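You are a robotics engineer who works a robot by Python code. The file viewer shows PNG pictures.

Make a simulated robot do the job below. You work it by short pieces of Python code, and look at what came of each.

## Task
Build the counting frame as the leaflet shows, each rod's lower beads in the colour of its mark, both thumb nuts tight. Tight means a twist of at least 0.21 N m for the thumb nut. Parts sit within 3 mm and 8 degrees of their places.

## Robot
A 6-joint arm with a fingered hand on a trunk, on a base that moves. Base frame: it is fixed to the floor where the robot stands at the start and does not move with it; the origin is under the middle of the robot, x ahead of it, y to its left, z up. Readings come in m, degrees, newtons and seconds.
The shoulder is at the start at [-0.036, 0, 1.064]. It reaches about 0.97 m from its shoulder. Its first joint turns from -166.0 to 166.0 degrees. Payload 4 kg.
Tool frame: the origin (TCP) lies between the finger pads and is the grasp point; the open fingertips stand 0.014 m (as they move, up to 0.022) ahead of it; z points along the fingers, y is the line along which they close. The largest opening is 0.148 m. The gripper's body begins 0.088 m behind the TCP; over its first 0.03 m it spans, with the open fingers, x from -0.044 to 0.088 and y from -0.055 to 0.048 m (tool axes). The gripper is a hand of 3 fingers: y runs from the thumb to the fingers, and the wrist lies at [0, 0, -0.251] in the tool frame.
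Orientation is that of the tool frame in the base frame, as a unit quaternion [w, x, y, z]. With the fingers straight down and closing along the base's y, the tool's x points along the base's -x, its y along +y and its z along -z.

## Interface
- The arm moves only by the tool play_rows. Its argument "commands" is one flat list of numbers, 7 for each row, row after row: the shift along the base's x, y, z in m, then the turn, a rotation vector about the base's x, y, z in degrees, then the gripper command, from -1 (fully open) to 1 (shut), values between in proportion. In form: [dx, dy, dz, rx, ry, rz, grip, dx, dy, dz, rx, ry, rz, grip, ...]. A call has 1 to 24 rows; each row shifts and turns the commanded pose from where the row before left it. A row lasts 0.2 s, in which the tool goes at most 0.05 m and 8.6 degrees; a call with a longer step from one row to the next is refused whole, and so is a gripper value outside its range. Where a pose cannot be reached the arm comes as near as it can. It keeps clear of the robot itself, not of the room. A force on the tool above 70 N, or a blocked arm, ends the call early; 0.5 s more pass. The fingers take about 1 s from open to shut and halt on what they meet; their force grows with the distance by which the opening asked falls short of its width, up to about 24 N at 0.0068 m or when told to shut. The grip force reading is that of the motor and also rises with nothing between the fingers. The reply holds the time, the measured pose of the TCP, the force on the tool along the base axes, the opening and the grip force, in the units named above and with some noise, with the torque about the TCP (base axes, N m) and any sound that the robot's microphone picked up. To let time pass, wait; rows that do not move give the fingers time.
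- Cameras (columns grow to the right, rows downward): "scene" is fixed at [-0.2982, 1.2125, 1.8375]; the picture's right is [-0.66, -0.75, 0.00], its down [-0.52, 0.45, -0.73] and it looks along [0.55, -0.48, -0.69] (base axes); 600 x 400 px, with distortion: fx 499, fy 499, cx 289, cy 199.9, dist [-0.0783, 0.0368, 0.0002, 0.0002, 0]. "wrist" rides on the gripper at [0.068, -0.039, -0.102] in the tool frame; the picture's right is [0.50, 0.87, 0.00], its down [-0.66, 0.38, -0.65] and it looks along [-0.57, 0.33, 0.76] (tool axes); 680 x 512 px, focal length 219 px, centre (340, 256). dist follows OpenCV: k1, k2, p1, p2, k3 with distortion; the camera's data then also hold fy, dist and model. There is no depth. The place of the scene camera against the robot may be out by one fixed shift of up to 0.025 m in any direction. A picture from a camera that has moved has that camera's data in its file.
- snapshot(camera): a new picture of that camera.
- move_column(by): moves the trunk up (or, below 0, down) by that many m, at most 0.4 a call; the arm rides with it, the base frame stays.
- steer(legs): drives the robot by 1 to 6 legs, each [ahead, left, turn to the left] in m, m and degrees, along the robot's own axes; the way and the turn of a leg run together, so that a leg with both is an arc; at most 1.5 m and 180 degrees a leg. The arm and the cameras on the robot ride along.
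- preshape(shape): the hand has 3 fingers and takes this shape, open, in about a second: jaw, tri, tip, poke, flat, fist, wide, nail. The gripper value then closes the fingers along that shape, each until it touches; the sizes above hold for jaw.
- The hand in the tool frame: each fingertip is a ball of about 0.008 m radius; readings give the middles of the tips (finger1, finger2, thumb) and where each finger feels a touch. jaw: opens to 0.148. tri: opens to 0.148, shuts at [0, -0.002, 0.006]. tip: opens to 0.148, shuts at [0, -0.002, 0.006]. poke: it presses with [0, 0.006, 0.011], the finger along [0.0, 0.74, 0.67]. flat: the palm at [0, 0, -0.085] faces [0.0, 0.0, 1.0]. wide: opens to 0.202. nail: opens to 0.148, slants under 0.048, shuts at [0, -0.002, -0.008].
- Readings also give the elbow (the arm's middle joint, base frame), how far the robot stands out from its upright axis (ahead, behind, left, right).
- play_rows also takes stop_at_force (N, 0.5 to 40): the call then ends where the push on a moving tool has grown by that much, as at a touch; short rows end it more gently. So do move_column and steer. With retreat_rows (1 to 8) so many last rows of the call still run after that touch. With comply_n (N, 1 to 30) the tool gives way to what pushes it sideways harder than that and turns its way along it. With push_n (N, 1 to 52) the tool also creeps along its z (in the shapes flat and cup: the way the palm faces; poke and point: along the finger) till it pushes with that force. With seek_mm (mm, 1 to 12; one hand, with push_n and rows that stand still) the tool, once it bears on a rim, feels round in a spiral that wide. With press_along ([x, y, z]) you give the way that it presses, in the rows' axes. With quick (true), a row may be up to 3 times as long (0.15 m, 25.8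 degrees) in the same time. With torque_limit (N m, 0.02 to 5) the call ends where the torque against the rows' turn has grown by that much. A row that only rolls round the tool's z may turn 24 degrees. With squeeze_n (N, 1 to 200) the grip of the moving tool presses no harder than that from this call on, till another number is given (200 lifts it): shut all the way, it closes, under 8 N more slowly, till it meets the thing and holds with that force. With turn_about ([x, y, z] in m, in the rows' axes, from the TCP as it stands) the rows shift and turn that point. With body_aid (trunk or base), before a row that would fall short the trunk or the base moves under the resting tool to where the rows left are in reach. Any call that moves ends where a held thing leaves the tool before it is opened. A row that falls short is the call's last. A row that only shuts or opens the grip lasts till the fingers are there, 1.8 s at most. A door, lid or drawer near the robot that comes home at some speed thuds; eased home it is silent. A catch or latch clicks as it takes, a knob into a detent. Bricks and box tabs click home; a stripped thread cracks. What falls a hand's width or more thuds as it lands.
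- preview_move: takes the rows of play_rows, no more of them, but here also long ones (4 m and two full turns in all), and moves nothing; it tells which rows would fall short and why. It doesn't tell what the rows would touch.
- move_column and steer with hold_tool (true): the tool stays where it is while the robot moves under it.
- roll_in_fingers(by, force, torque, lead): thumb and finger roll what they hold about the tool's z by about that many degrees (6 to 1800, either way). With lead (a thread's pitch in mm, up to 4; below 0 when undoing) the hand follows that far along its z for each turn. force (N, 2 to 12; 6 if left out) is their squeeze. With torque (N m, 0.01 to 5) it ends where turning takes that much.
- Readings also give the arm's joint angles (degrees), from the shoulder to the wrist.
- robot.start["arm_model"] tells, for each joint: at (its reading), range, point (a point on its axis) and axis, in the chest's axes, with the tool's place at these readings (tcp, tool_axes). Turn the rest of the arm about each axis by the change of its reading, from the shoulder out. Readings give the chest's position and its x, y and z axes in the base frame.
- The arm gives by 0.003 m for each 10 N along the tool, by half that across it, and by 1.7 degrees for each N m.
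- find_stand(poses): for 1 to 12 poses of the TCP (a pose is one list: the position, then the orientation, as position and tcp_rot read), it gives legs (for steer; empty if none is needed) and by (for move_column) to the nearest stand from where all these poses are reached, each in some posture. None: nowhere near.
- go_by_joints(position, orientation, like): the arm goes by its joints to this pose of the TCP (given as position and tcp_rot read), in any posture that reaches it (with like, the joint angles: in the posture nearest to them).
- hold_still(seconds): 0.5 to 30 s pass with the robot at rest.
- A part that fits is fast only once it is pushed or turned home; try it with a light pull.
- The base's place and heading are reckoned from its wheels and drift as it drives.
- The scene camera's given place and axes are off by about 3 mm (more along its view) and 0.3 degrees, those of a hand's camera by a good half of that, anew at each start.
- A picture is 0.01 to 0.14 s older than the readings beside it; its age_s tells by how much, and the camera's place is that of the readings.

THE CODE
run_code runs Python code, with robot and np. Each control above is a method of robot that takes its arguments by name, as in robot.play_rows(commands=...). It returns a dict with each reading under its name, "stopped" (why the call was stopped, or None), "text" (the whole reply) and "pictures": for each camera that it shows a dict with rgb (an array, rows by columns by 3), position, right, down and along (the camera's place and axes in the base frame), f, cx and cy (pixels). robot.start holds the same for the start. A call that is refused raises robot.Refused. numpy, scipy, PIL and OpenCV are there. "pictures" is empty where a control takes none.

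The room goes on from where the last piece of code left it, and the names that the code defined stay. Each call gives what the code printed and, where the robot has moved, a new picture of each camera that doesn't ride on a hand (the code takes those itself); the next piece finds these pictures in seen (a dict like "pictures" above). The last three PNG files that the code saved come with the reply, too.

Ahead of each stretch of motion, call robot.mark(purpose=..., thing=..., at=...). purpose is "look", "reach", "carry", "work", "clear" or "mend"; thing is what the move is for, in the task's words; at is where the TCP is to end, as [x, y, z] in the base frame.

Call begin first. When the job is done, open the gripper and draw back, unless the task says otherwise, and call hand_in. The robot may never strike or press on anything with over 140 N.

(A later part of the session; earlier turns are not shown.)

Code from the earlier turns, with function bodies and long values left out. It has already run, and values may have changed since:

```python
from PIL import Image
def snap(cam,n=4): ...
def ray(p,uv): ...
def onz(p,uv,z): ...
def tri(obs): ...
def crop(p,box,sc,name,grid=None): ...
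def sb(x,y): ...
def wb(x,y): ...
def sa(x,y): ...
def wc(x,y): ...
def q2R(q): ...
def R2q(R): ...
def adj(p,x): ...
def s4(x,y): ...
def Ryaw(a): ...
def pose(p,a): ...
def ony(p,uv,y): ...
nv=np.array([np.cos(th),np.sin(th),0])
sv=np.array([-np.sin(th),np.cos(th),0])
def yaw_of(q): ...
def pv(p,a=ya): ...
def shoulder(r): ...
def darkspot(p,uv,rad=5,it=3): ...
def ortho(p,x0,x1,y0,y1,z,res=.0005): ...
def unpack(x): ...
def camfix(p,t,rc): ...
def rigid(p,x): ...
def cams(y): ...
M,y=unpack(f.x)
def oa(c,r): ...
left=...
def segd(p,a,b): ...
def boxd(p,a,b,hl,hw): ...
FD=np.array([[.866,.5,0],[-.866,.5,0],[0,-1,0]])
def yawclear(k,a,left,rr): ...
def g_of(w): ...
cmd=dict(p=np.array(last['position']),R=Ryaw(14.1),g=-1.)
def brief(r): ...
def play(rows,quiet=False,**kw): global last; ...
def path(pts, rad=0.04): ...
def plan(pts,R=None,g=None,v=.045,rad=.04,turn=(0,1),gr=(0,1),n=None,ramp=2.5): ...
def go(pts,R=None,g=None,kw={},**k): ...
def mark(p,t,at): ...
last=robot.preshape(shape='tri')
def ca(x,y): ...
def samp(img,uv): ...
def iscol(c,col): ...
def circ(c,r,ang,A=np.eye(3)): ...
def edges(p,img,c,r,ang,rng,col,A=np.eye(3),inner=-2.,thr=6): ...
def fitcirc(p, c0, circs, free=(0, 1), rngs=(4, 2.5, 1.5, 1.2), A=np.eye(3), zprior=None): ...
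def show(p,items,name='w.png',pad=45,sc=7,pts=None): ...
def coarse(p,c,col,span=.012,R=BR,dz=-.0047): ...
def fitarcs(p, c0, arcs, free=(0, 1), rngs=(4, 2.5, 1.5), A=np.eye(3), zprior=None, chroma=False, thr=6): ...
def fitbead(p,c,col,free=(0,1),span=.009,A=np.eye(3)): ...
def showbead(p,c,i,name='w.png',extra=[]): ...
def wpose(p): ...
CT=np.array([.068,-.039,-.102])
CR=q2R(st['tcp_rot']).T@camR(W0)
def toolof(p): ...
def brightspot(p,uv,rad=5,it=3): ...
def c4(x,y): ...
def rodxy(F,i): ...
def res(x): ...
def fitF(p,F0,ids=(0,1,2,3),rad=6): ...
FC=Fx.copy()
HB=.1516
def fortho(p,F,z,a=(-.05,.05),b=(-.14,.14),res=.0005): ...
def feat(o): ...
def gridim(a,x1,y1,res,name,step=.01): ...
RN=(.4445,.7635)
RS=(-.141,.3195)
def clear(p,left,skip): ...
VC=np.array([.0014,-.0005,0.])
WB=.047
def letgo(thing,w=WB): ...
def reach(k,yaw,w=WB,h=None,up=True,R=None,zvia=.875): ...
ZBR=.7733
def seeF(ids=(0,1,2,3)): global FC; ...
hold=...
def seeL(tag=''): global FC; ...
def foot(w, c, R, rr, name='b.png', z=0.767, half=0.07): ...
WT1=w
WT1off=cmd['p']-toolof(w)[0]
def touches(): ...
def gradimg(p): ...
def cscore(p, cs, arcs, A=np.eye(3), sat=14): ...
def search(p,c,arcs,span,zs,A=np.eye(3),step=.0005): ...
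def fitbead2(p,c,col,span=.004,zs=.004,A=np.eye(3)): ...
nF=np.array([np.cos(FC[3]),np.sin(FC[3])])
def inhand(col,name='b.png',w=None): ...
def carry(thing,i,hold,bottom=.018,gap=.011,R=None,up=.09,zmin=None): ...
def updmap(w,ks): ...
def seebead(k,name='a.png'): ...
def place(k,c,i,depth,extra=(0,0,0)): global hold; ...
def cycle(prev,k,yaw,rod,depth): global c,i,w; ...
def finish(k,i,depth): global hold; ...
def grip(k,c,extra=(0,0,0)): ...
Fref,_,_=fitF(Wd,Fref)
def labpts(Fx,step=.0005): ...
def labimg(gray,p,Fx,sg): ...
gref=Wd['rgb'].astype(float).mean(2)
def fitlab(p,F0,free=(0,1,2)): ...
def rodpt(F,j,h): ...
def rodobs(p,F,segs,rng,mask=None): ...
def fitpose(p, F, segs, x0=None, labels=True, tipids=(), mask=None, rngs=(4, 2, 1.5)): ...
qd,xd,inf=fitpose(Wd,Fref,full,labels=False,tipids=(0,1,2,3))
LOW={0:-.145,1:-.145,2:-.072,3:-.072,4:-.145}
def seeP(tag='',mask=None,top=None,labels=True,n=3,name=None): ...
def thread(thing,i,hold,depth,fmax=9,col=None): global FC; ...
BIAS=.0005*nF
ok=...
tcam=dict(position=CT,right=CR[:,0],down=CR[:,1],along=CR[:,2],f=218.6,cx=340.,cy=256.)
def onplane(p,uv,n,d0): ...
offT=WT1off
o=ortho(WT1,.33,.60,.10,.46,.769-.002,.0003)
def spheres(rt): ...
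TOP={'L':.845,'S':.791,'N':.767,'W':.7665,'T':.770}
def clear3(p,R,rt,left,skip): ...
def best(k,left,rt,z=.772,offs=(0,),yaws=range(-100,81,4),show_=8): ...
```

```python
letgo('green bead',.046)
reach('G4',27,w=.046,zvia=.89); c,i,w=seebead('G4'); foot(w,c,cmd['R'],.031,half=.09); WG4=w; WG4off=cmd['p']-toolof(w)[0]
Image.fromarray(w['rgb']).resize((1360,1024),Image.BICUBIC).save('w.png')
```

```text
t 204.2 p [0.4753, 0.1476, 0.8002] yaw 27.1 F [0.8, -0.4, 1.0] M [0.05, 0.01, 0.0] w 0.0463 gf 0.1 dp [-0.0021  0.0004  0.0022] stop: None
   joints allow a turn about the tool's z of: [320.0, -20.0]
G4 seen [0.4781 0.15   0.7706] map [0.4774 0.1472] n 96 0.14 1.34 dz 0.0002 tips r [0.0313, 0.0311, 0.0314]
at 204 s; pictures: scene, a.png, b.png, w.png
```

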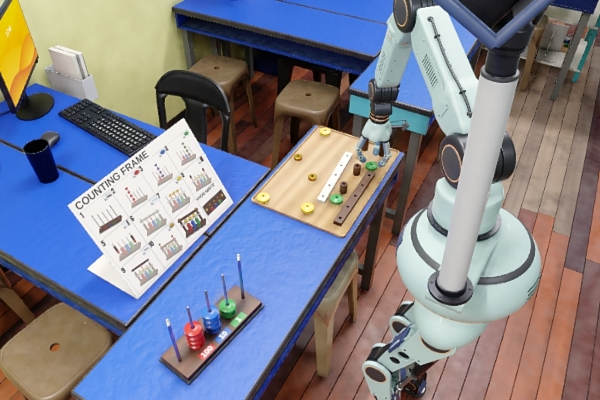

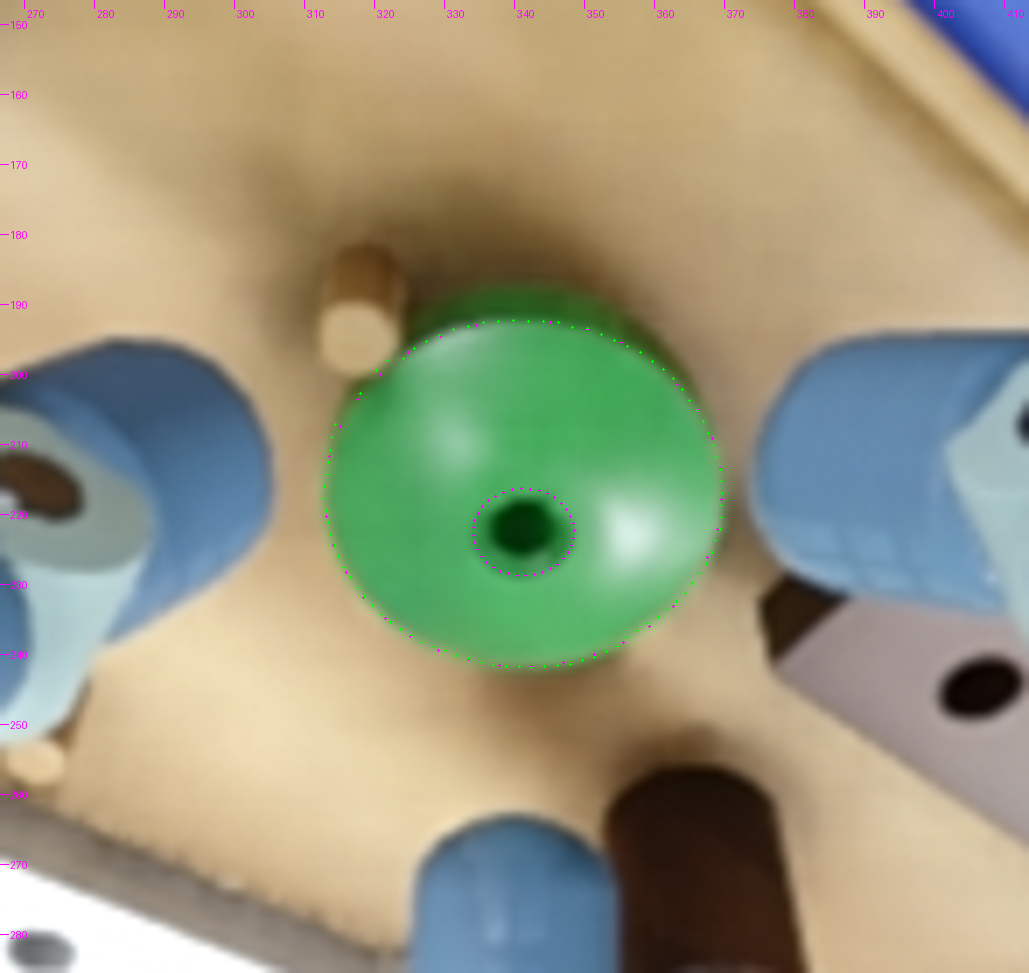

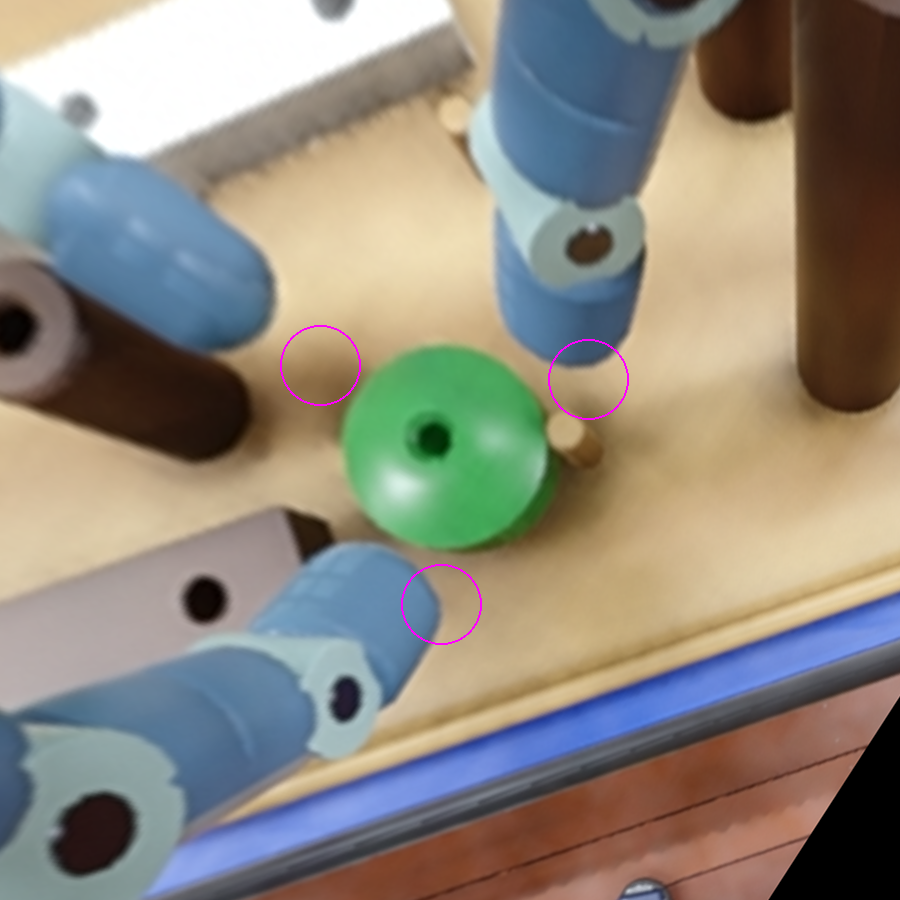

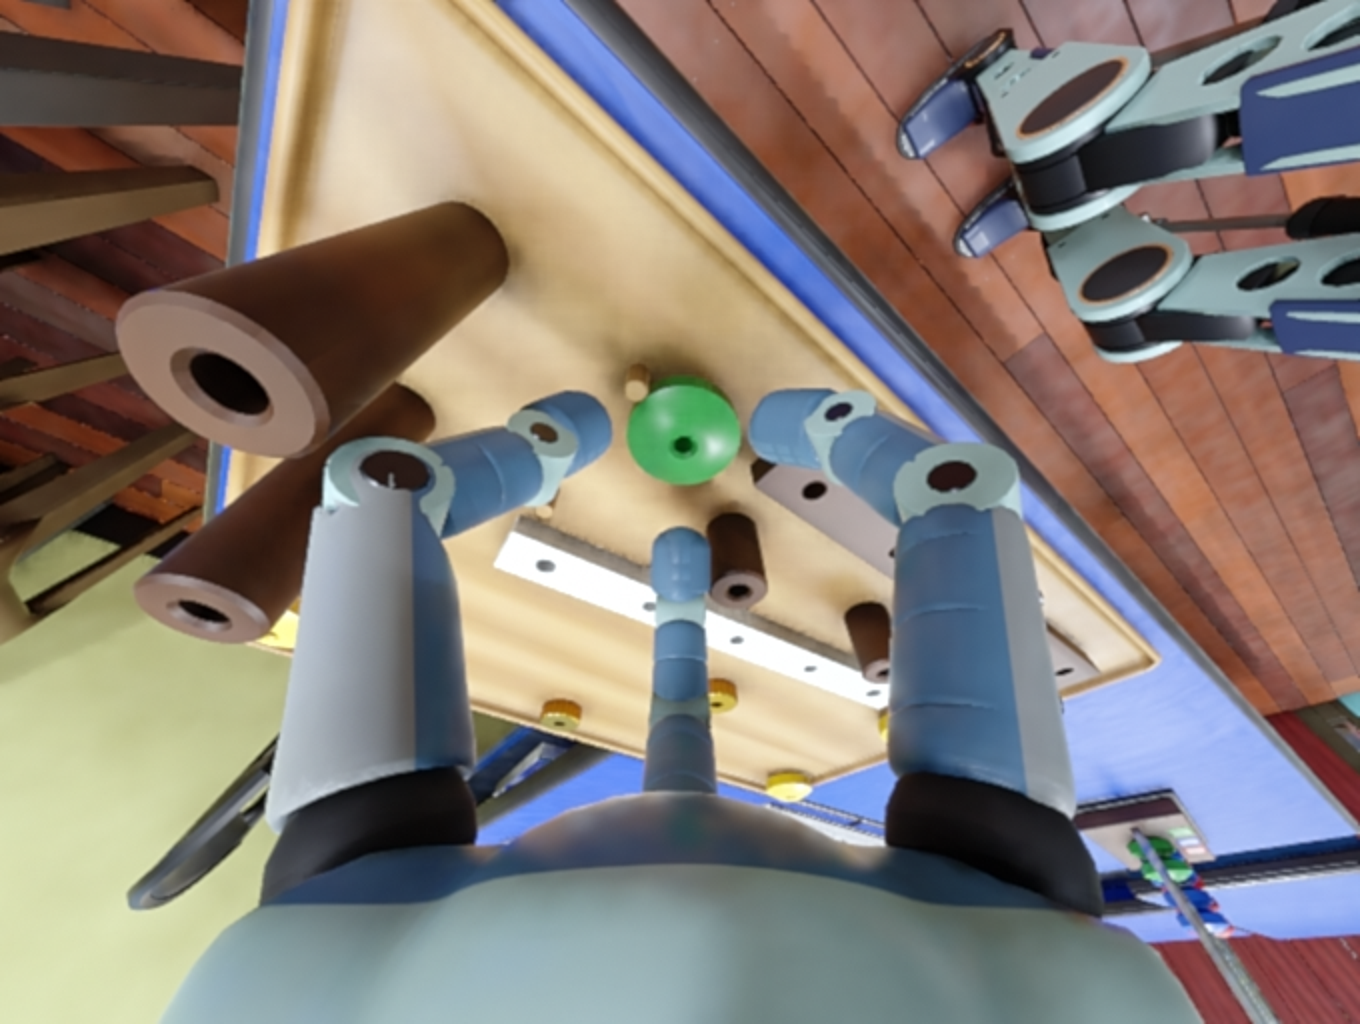

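```python
M['P2'][:2]=c[:2]+[(450-438)*.0002,(450-572)*.0002]; M['S1'][:2]=c[:2]+[.0126,.060]
def ev(y,a,b):
    p=np.r_[c[:2]+[a,b],.772]; R=Ryaw(y); o=[]
    for rt in(.0312,.028):
        X=p+spheres(rt)[:,:3]@R.T; q=spheres(rt)[:,3]; dxy=np.linalg.norm(X[:,:2]-M['P2'][:2],axis=1)-.0035; dz=X[:,2]-.773
        o.append(round(1000*(np.where(dz>0,np.hypot(np.maximum(dxy,0),dz),dxy)-q).min(),1))
    o.append(clear3(p,R,.0312,left-{'P2'},'G4')); o.append(round(1000*(min(np.linalg.norm((R@f_)[:2]*.0312+[a,b]) for f_ in FD)-.028),1)); return o
for y in(27,29,31):
    for a,b in((0,0),(.0015,0),(.002,-.001),(.0025,0)): print(y,a,b,ev(y,a,b))
```

```text
27 0 0 [np.float64(0.7), np.float64(-1.2), (np.float64(1.7), 'P2'), np.float64(3.2)]
27 0.0015 0 [np.float64(2.2), np.float64(0.3), (np.float64(3.2), 'S1'), np.float64(1.7)]
27 0.002 -0.001 [np.float64(3.0), np.float64(0.9), (np.float64(4.0), 'P2'), np.float64(1.2)]
27 0.0025 0 [np.float64(3.2), np.float64(1.3), (np.float64(3.8), 'S1'), np.float64(0.7)]
29 0 0 [np.float64(1.5), np.float64(-0.3), (np.float64(0.6), 'S1'), np.float64(3.2)]
29 0.0015 0 [np.float64(3.0), np.float64(1.2), (np.float64(1.5), 'S1'), np.float64(1.7)]
29 0.002 -0.001 [np.float64(3.7), np.float64(1.7), (np.float64(2.6), 'S1'), np.float64(1.2)]
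29 0.0025 0 [np.float64(4.0), np.float64(2.2), (np.float64(2.2), 'S1'), np.float64(0.7)]
31 0 0 [np.float64(2.4), np.float64(0.5), (np.float64(-0.8), 'S1'), np.float64(3.2)]
31 0.0015 0 [np.float64(3.8), np.float64(2.0), (np.float64(0.0), 'S1'), np.float64(1.7)]
31 0.002 -0.001 [np.float64(4.5), np.float64(2.5), (np.float64(1.0), 'S1'), np.float64(1.2)]
31 0.0025 0 [np.float64(4.8), np.float64(3.0), (np.float64(0.6), 'S1'), np.float64(0.7)]
at 204 s; pictures: none, as the robot has not moved
```

```python
ok=place('G4',c,1,.063,extra=(.0018,-.0007,0)); print(ok)
```

```text
t 206.3 p [0.479, 0.151, 0.7702] yaw 27.1 F [0.6, 0.0, 0.2] M [-0.03, 0.03, 0.02] w 0.0463 gf 0.1 dp [-0.0016  0.0009 -0.0008] stop: stopped in row 4: the force on the tool changed by as much as was asked; the commanded pose now lies on the row's line, as far along as the tool got
   touch: [[0.0272, 0.0153, 0.0153], -, -] | joints allow a turn about the tool's z of: [320.0, -20.0] | stopped in row 4: the force on the tool changed by as much as was asked; the commanded pose now lies on the row's line, as far along as the tool got
before closing [ 0.0018  0.0005 -0.003 ] 102
gripped True 0.0363 [array([0.0167, 0.0101, 0.0063]), array([-0.017 ,  0.0094,  0.006 ]), array([ 0.0002, -0.0199,  0.0059])]
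in hand [ 0.001   0.     -0.0029] 91 0.19 1.32
t 211.9 p [0.3228, 0.8485, 0.9488] yaw -18.3 F [-0.8, 0.5, -0.2] M [0.0, 0.0, 0.01] w 0.0354 gf 8.1 dp [-0.0018  0.0008 -0.0028] stop: None
   touch: [[0.0158, 0.0082, 0.0048], [-0.0182, 0.0077, 0.0053], [-0.0006, -0.0198, 0.0062]] | joints allow a turn about the tool's z of: [180.0, -160.0]
entry FC change [-0.0002 -0.0007  0.0012] rot [-0.42 -0.05  0.28] zaxis [-0.0004 -0.0042 -0.9999] {'rods': {0: (39, -0.0), 1: (26, 0.1), 2: (9, 0.1), 3: (23, 0.1), 4: (47, -0.2)}, 'mad': 0.1, 'tips': {3: array([0.3, 0.2]), 4: array([8. , 2.7])}}
in hand [-0.0001 -0.0008 -0.0034] 81 0.22 1.28
correction [-0.0007  0.0004]
t 215.9 p [0.3227, 0.8474, 0.8631] yaw -18.3 F [1.3, 2.7, 0.8] M [0.01, -0.01, -0.02] w 0.0358 gf 12.1 dp [-0.0012 -0.0007 -0.0005] stop: None
   touch: [[0.0152, 0.0097, 0.0055], [-0.0179, 0.0089, 0.0064], [-0.0008, -0.0193, 0.005]] | joints allow a turn about the tool's z of: [180.0, -160.0]
True
at 216 s; pictures: scene, a.png, b.png, c.png
```

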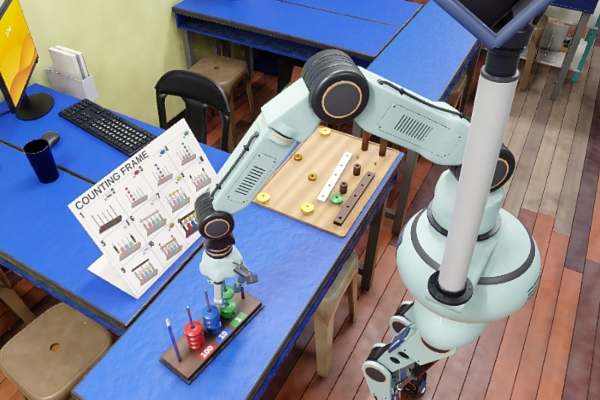

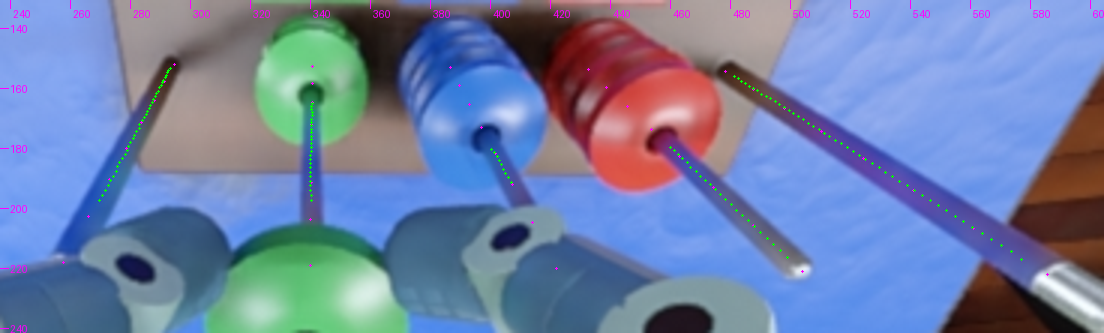

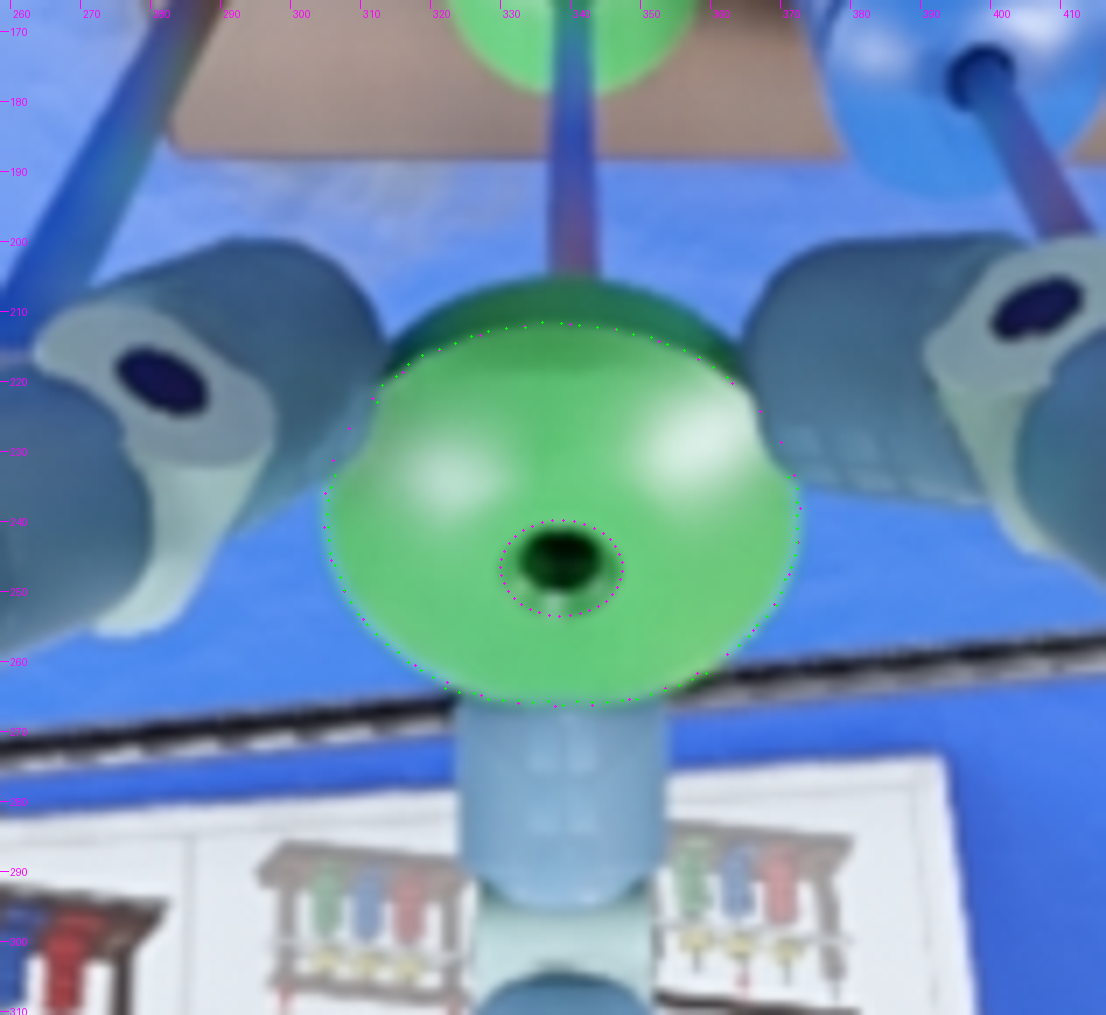

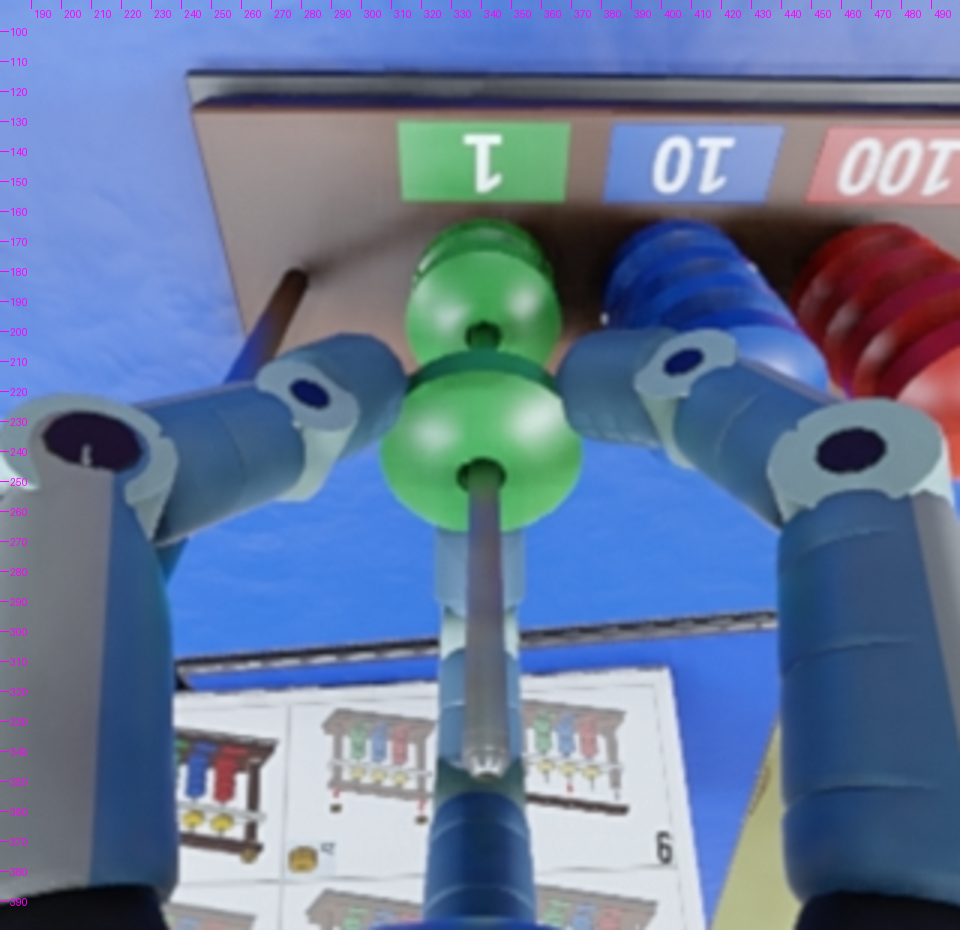

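```python
LOW[1]=-.089
G30=M['G3'].copy()
u=(M['T5']-M['T1'])[:2]; u/=np.linalg.norm(u); un=np.array([u[1],-u[0]])
for d in(.03,.04,.05,.06):
    for e in(0,.004,.008):
        M['G3'][:2]=G30[:2]+d*u+e*un; print(d,e,M['G3'][:2],best('G3',left,.0315,yaws=range(-80,41,4),show_=2), 'bead gap W,T',[round(1000*(boxd(M['G3'][:2],M[b+'1'][:2],M[b+'5'][:2],.128,.013)-.02),1) for b in'WT'])
M['G3']=G30.copy()
print([ (y,clear3(np.r_[G30[:2],.785],Ryaw(y),.014,left,'G3')) for y in(-50,-40,-30,-20)],[round(1000*(boxd(M['G3'][:2],M[b+'1'][:2],M[b+'5'][:2],.128,.013)-.02),1) for b in'WT'])
```

```text
0.03 0 [0.4297 0.3784] [((np.float64(-0.0), 'T'), 0, 0, 0), ((np.float64(-0.1), 'W'), -4, 0, 0)] bead gap W,T [np.float64(8.1), np.float64(12.2)]
0.03 0.004 [0.4334 0.3797] [((np.float64(1.7), 'W'), 0, 0, 0), ((np.float64(1.6), 'T'), 4, 0, 0)] bead gap W,T [np.float64(4.2), np.float64(16.2)]
0.03 0.008 [0.4372 0.381 ] [((np.float64(3.6), 'W'), 4, 0, 0), ((np.float64(3.4), 'T'), 8, 0, 0)] bead gap W,T [np.float64(0.3), np.float64(20.2)]
0.04 0 [0.4264 0.3878] [((np.float64(5.3), 'W'), -12, 0, 0), ((np.float64(3.7), 'T'), -8, 0, 0)] bead gap W,T [np.float64(11.3), np.float64(12.2)]
0.04 0.004 [0.4301 0.3891] [((np.float64(7.3), 'T'), -8, 0, 0), ((np.float64(5.3), 'T'), -4, 0, 0)] bead gap W,T [np.float64(7.9), np.float64(16.2)]
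0.04 0.008 [0.4339 0.3905] [((np.float64(8.5), 'Y3'), -4, 0, 0), ((np.float64(7.0), 'W'), -8, 0, 0)] bead gap W,T [np.float64(4.5), np.float64(20.2)]
0.05 0 [0.4231 0.3973] [((np.float64(5.9), 'T'), -12, 0, 0), ((np.float64(4.4), 'T'), -16, 0, 0)] bead gap W,T [np.float64(17.1), np.float64(12.2)]
0.05 0.004 [0.4268 0.3986] [((np.float64(8.3), 'T'), -16, 0, 0), ((np.float64(6.4), 'T'), -20, 0, 0)] bead gap W,T [np.float64(14.2), np.float64(16.2)]
0.05 0.008 [0.4306 0.3999] [((np.float64(9.3), 'Y3'), -20, 0, 0), ((np.float64(7.5), 'W'), -24, 0, 0)] bead gap W,T [np.float64(11.5), np.float64(20.2)]
0.06 0 [0.4198 0.4067] [((np.float64(3.3), 'Y3'), -16, 0, 0), ((np.float64(2.6), 'T'), -20, 0, 0)] bead gap W,T [np.float64(24.3), np.float64(12.2)]
0.06 0.004 [0.4235 0.408 ] [((np.float64(4.6), 'T'), -24, 0, 0), ((np.float64(3.1), 'Y3'), -20, 0, 0)] bead gap W,T [np.float64(21.9), np.float64(16.2)]
0.06 0.008 [0.4273 0.4093] [((np.float64(5.5), 'Y3'), -28, 0, 0), ((np.float64(5.3), 'T'), -32, 0, 0)] bead gap W,T [np.float64(19.8), np.float64(20.2)]
[(-50, (np.float64(13.2), 'T')), (-40, (np.float64(14.1), 'W')), (-30, (np.float64(13.1), 'W')), (-20, (np.float64(12.4), 'W'))] [np.float64(9.9), np.float64(12.2)]
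at 216 s; pictures: none, as the robot has not moved
```

```python
letgo('green bead')
reach('G3',-28,h=.802); c,i,w=seebead('G3'); foot(w,c,cmd['R'],.014,half=.09); WG3=w; WG3off=cmd['p']-toolof(w)[0]
Image.fromarray(w['rgb']).resize((1360,1024),Image.BICUBIC).save('w.png')
```

```text
t 221.3 p [0.4387, 0.3484, 0.8011] yaw -27.7 F [0.0, 0.2, 0.0] M [0.04, -0.02, 0.0] w 0.0478 gf 0.1 dp [-0.0009 -0.0017 -0.0009] stop: None
   joints allow a turn about the tool's z of: [250.0, -100.0]
G3 seen [0.4405 0.3519 0.7745] map [0.4396 0.3501] n 104 0.18 1.32 dz 0.001 tips r [0.0312, 0.0317, 0.0302]
at 221 s; pictures: scene, a.png, b.png, w.png
```

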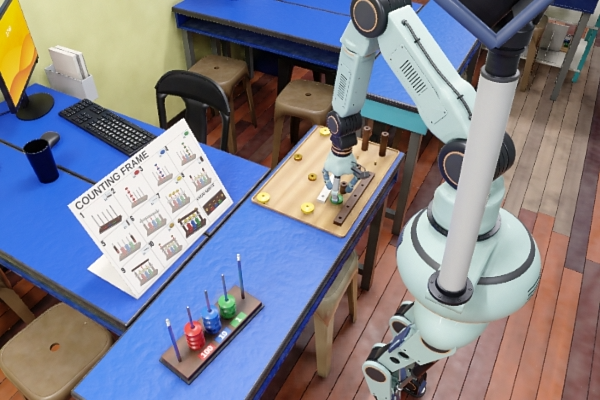

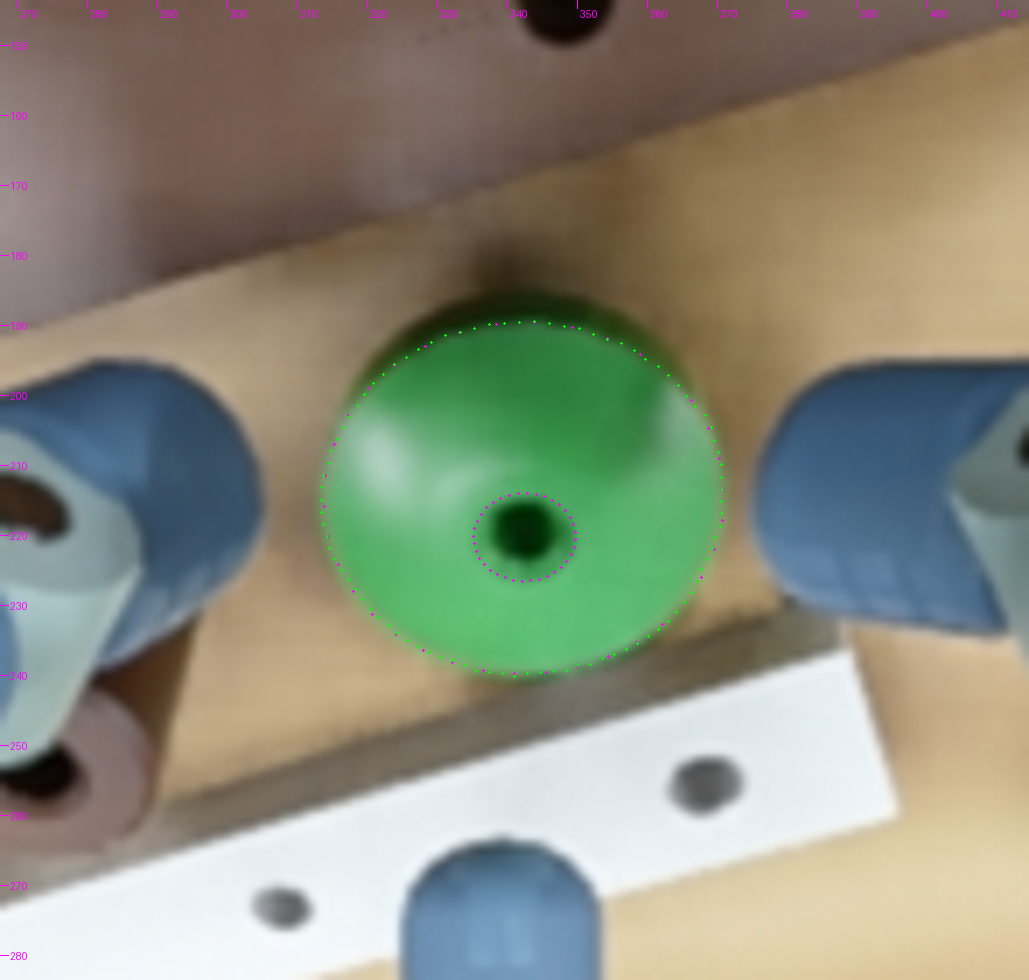

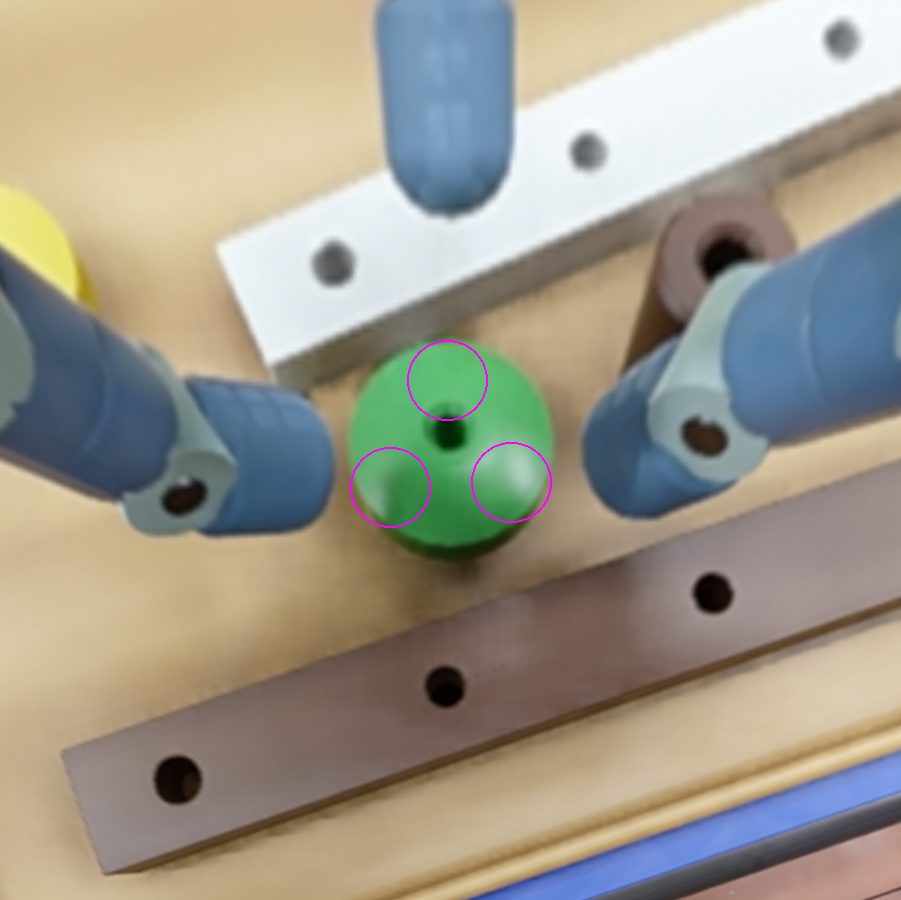

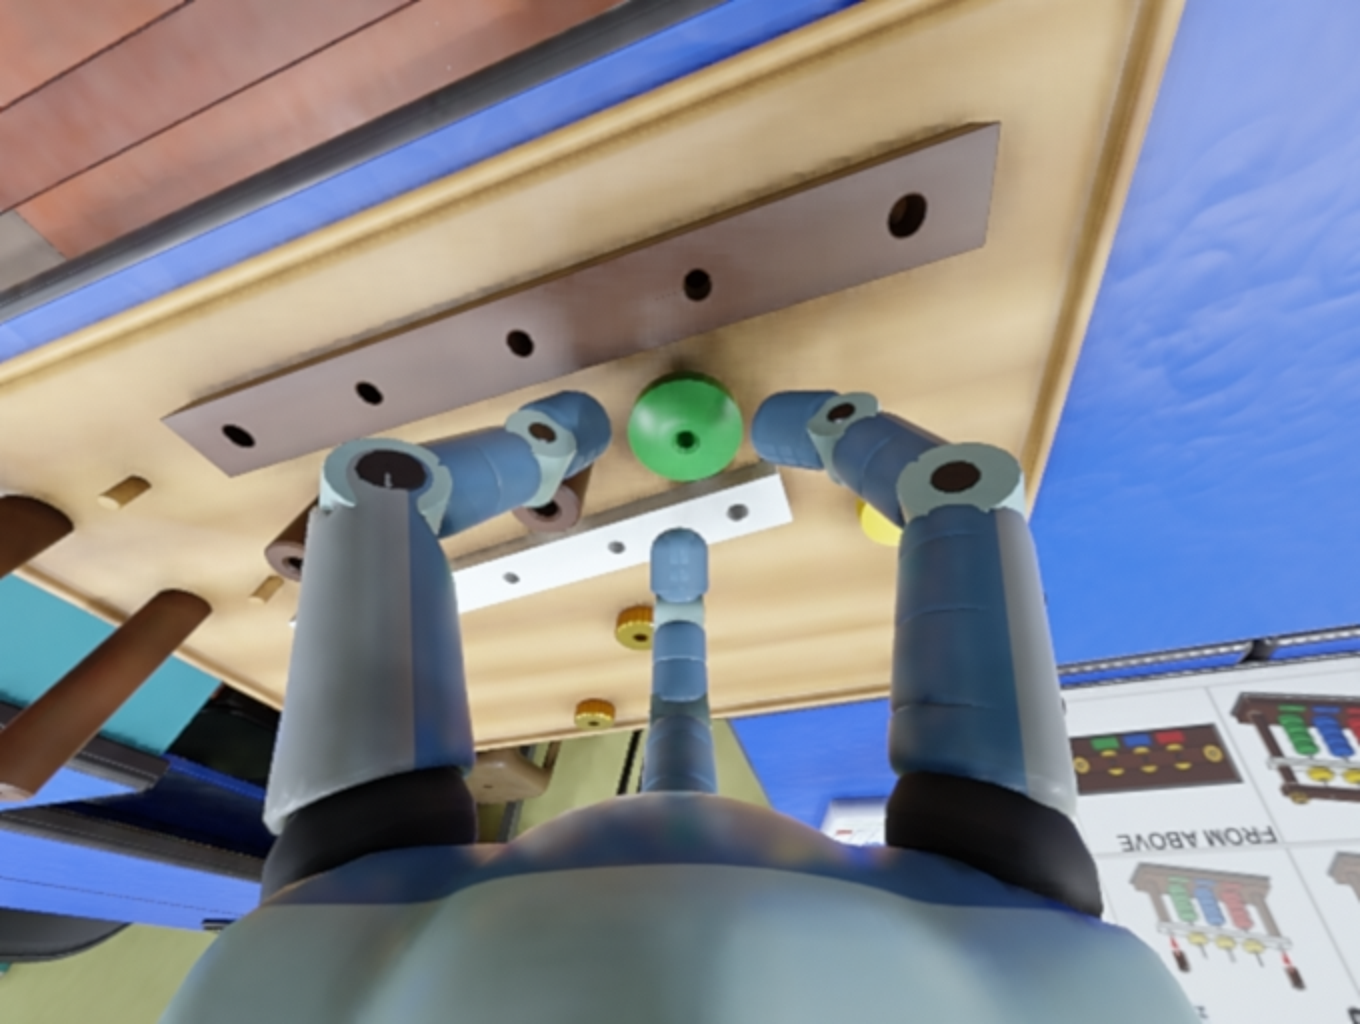

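```python
T=c-cmd['R']@VC*.7; g1=g_of(.012); d=T-cmd['p']
tgt=c[:2]+.047*u+.004*un
mark('reach','green bead',[T[0],T[1],.786])
play([[d[0]*.6,d[1]*.6,-.002,0,0,0,g_of(.025)],[d[0]*.4,d[1]*.4,-.003,0,0,0,g1],[0,0,-.004,0,0,0,g1],[0,0,-.004,0,0,0,g1],[0,0,-.003,0,0,0,g1],[0,0,-.003,0,0,0,g1],[0,0,-.003,0,0,0,g1]],stop_at_force=2.5)
print(last['fingertips'])
if last['stopped'] and last['position'][2]<.790:
    cmd['p']=np.r_[T[:2],last['position'][2]]
    dd=np.r_[tgt-c[:2],0]; mark('work','green bead',cmd['p']+dd); wt=np.array([.5,1,1.3,1.3,1.3,1.3,1,.5]); wt/=wt.sum()
    pxy=cmd['p']+dd
    play([np.r_[dd*k,0,0,0,g1] for k in wt],push_n=3); cmd['p']=np.r_[pxy[:2],last['position'][2]]
w=snap('wrist',3); crop(w,(200,120,480,320),5,'a.png',10)
```

```text
t 223.2 p [0.4407, 0.3523, 0.7831] yaw -27.7 F [-0.1, 1.4, 6.4] M [-0.03, 0.02, 0.03] w 0.0123 gf 8.3 dp [0. 0. 0.] stop: stopped in row 7: the force on the tool changed by as much as was asked; the commanded pose now lies on the row's line, as far along as the tool got
   touch: [[0.0045, 0.0006, 0.008], -, -] | joints allow a turn about the tool's z of: [250.0, -100.0] | stopped in row 7: the force on the tool changed by as much as was asked; the commanded pose now lies on the row's line, as far along as the tool got
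[[0.0071, 0.0027, 0.003], [-0.0069, 0.0014, 0.0025], [0.0001, -0.0107, 0.0036]]
t 225.3 p [0.4292, 0.3969, 0.7888] yaw -27.5 F [0.8, -0.2, 5.6] M [0.03, -0.08, -0.01] w 0.0125 gf 0.0 dp [0. 0. 0.] stop: None
   touch: [-, [-0.0141, 0.0061, 0.016], -] | joints allow a turn about the tool's z of: [240.0, -110.0]
at 225 s; pictures: scene, a.png
```

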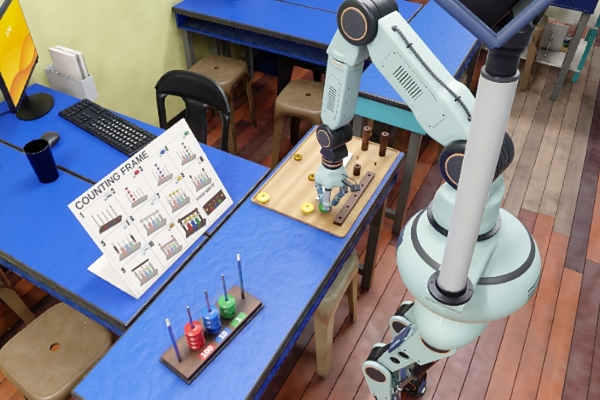

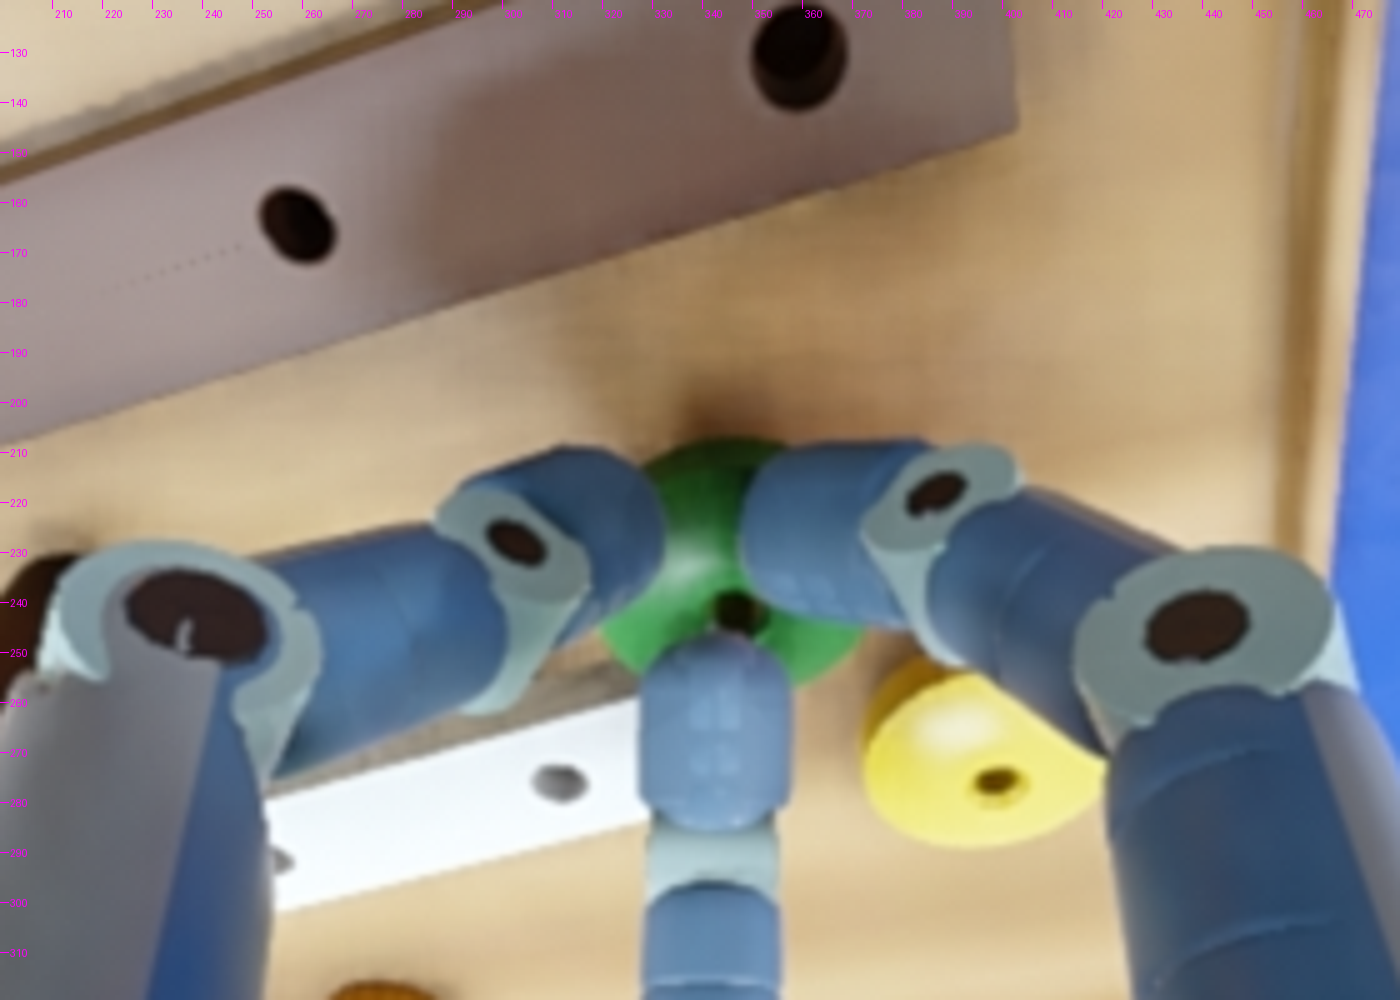

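```python
tp,tR=toolof(w); cb=onz(w,(347.3,242),tp[2]+ZBR-last['position'][2])+cmd['p']-tp; print(cb)
M['G3']=cb.copy(); print(best('G3',left,.0315,yaws=range(-80,41,3),show_=5))
```

```text
[0.4401 0.4029 0.7733]
[((np.float64(7.0), 'W'), -23, 0, 0), ((np.float64(6.6), 'Y3'), -20, 0, 0), ((np.float64(5.3), 'W'), -26, 0, 0), ((np.float64(4.8), 'Y3'), -17, 0, 0), ((np.float64(3.7), 'W'), -29, 0, 0)]
at 225 s; pictures: none, as the robot has not moved
```

```python
T=np.r_[cb[:2],.799]; mark('reach','green bead',[T[0],T[1],.772])
go([cmd['p']+[0,0,.011],T],-22,g_of(WB),v=.009,rad=.006,ramp=1.5,gr=(.2,.8),turn=(.3,1))
c,i,w=seebead('G3'); foot(w,c,cmd['R'],.0315)
print(clear3(np.r_[c[:2],.772],cmd['R'],.0315,left,'G3'))
```

```text
t 226.7 p [0.4381, 0.4027, 0.7984] yaw -21.8 F [0.2, 0.1, -0.7] M [0.0, 0.0, 0.04] w 0.0464 gf 0.0 dp [-0.002  -0.0002 -0.0006] stop: None
   joints allow a turn about the tool's z of: [240.0, -110.0]
G3 seen [0.4419 0.4014 0.7747] map [0.4401 0.4029] n 104 0.18 1.31 dz 0.0015 tips r [0.0309, 0.0313, 0.031]
(np.float64(5.5), 'W')
at 227 s; pictures: scene, a.png, b.png
```

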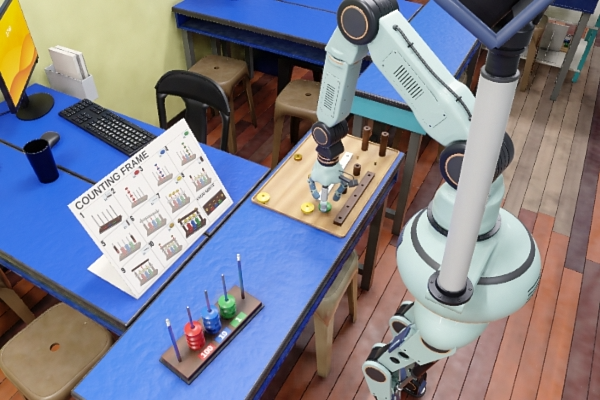

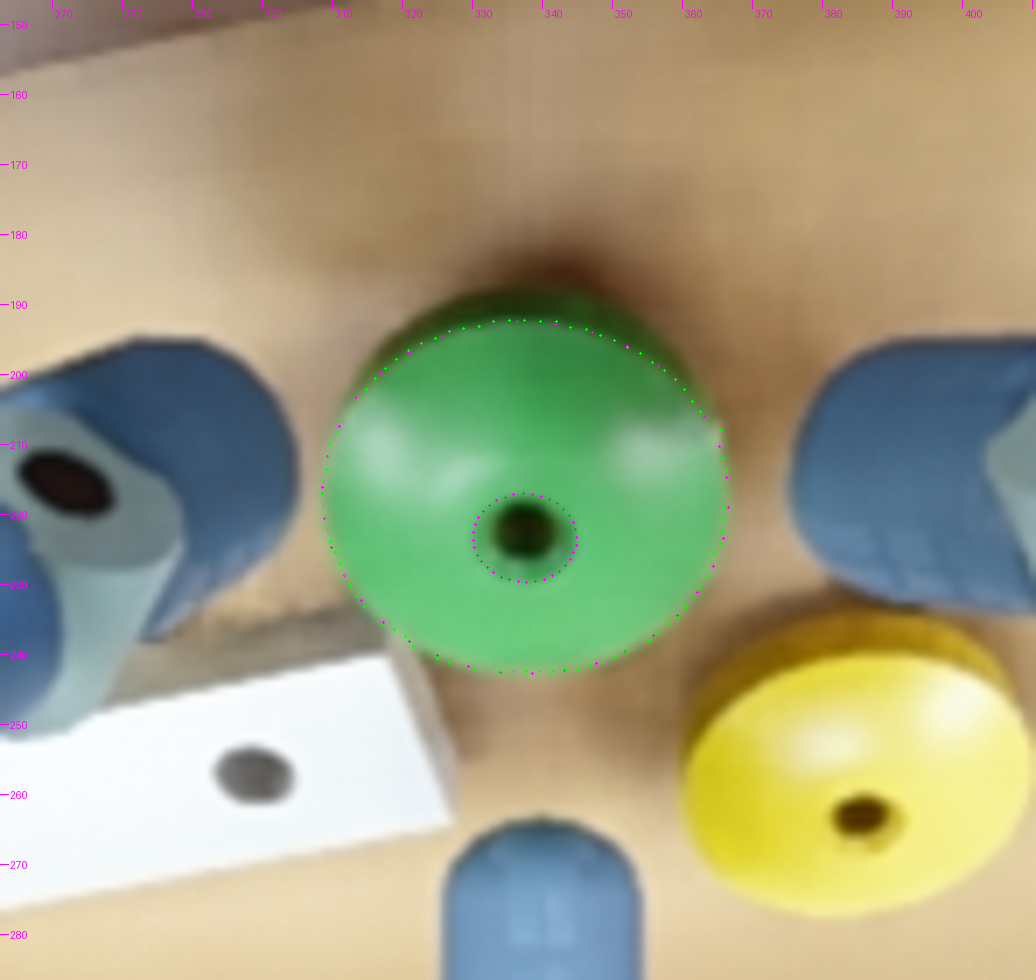

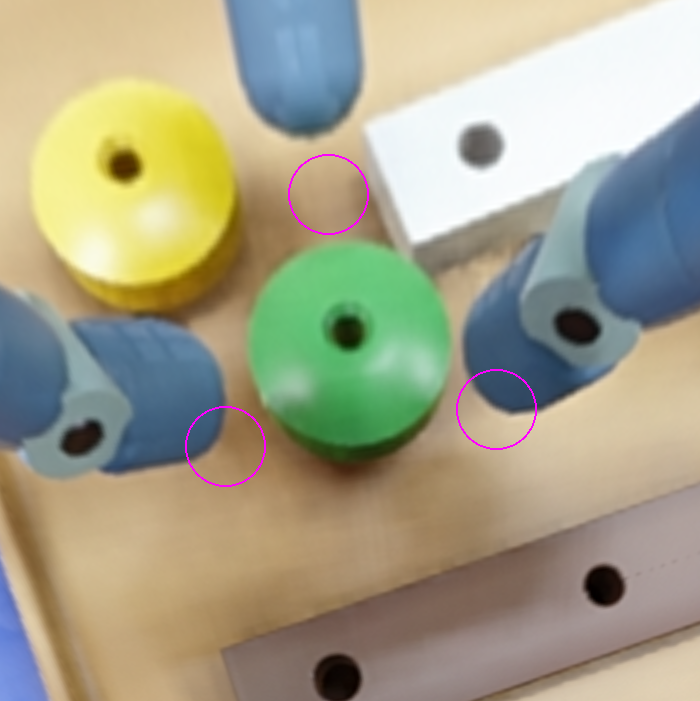

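```python
ok=place('G3',c,1,.063,extra=(0,.001,0)); print(ok)
```

```text
before closing [ 0.0012 -0.0021 -0.0029] 95
gripped True 0.0347 [array([0.018 , 0.0109, 0.0049]), array([-0.0157,  0.0103,  0.005 ]), array([-0.0002, -0.0167,  0.0052])]
in hand [ 0.0014  0.0016 -0.0035] 74 0.19 1.22
t 233.0 p [0.3231, 0.8461, 0.9505] yaw -18.1 F [0.1, 0.2, 0.0] M [-0.01, 0.01, 0.04] w 0.0347 gf 12.0 dp [-0.0012  0.0008 -0.0016] stop: None
   touch: [[0.017, 0.011, 0.0047], [-0.0165, 0.0107, 0.0052], [-0.0003, -0.0167, 0.0052]] | joints allow a turn about the tool's z of: [180.0, -160.0]
entry FC change [-0.0008 -0.0003 -0.0007] rot [-0.38  0.05  0.23] zaxis [ 0.0001 -0.0054 -1.    ] {'rods': {0: (39, 0.02), 1: (20, 0.07), 2: (10, 0.21), 3: (23, 0.1), 4: (47, -0.2)}, 'mad': 0.2, 'tips': {3: array([0.3, 0.2]), 4: array([7.2, 2.3])}}
in hand [ 0.0006  0.0022 -0.0027] 77 0.16 1.23
correction [-0.0012 -0.0005]
t 236.9 p [0.3224, 0.8462, 0.8624] yaw -18.1 F [0.4, 0.7, 0.3] M [-0.06, -0.02, -0.02] w 0.0337 gf 12.5 dp [-0.0007  0.0014 -0.0005] stop: None
   touch: [[0.0176, 0.0126, 0.0054], [-0.0169, 0.0121, 0.0053], [0.001, -0.0162, 0.0055]] | joints allow a turn about the tool's z of: [180.0, -160.0]
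True
at 237 s; pictures: scene, a.png, b.png, c.png
```

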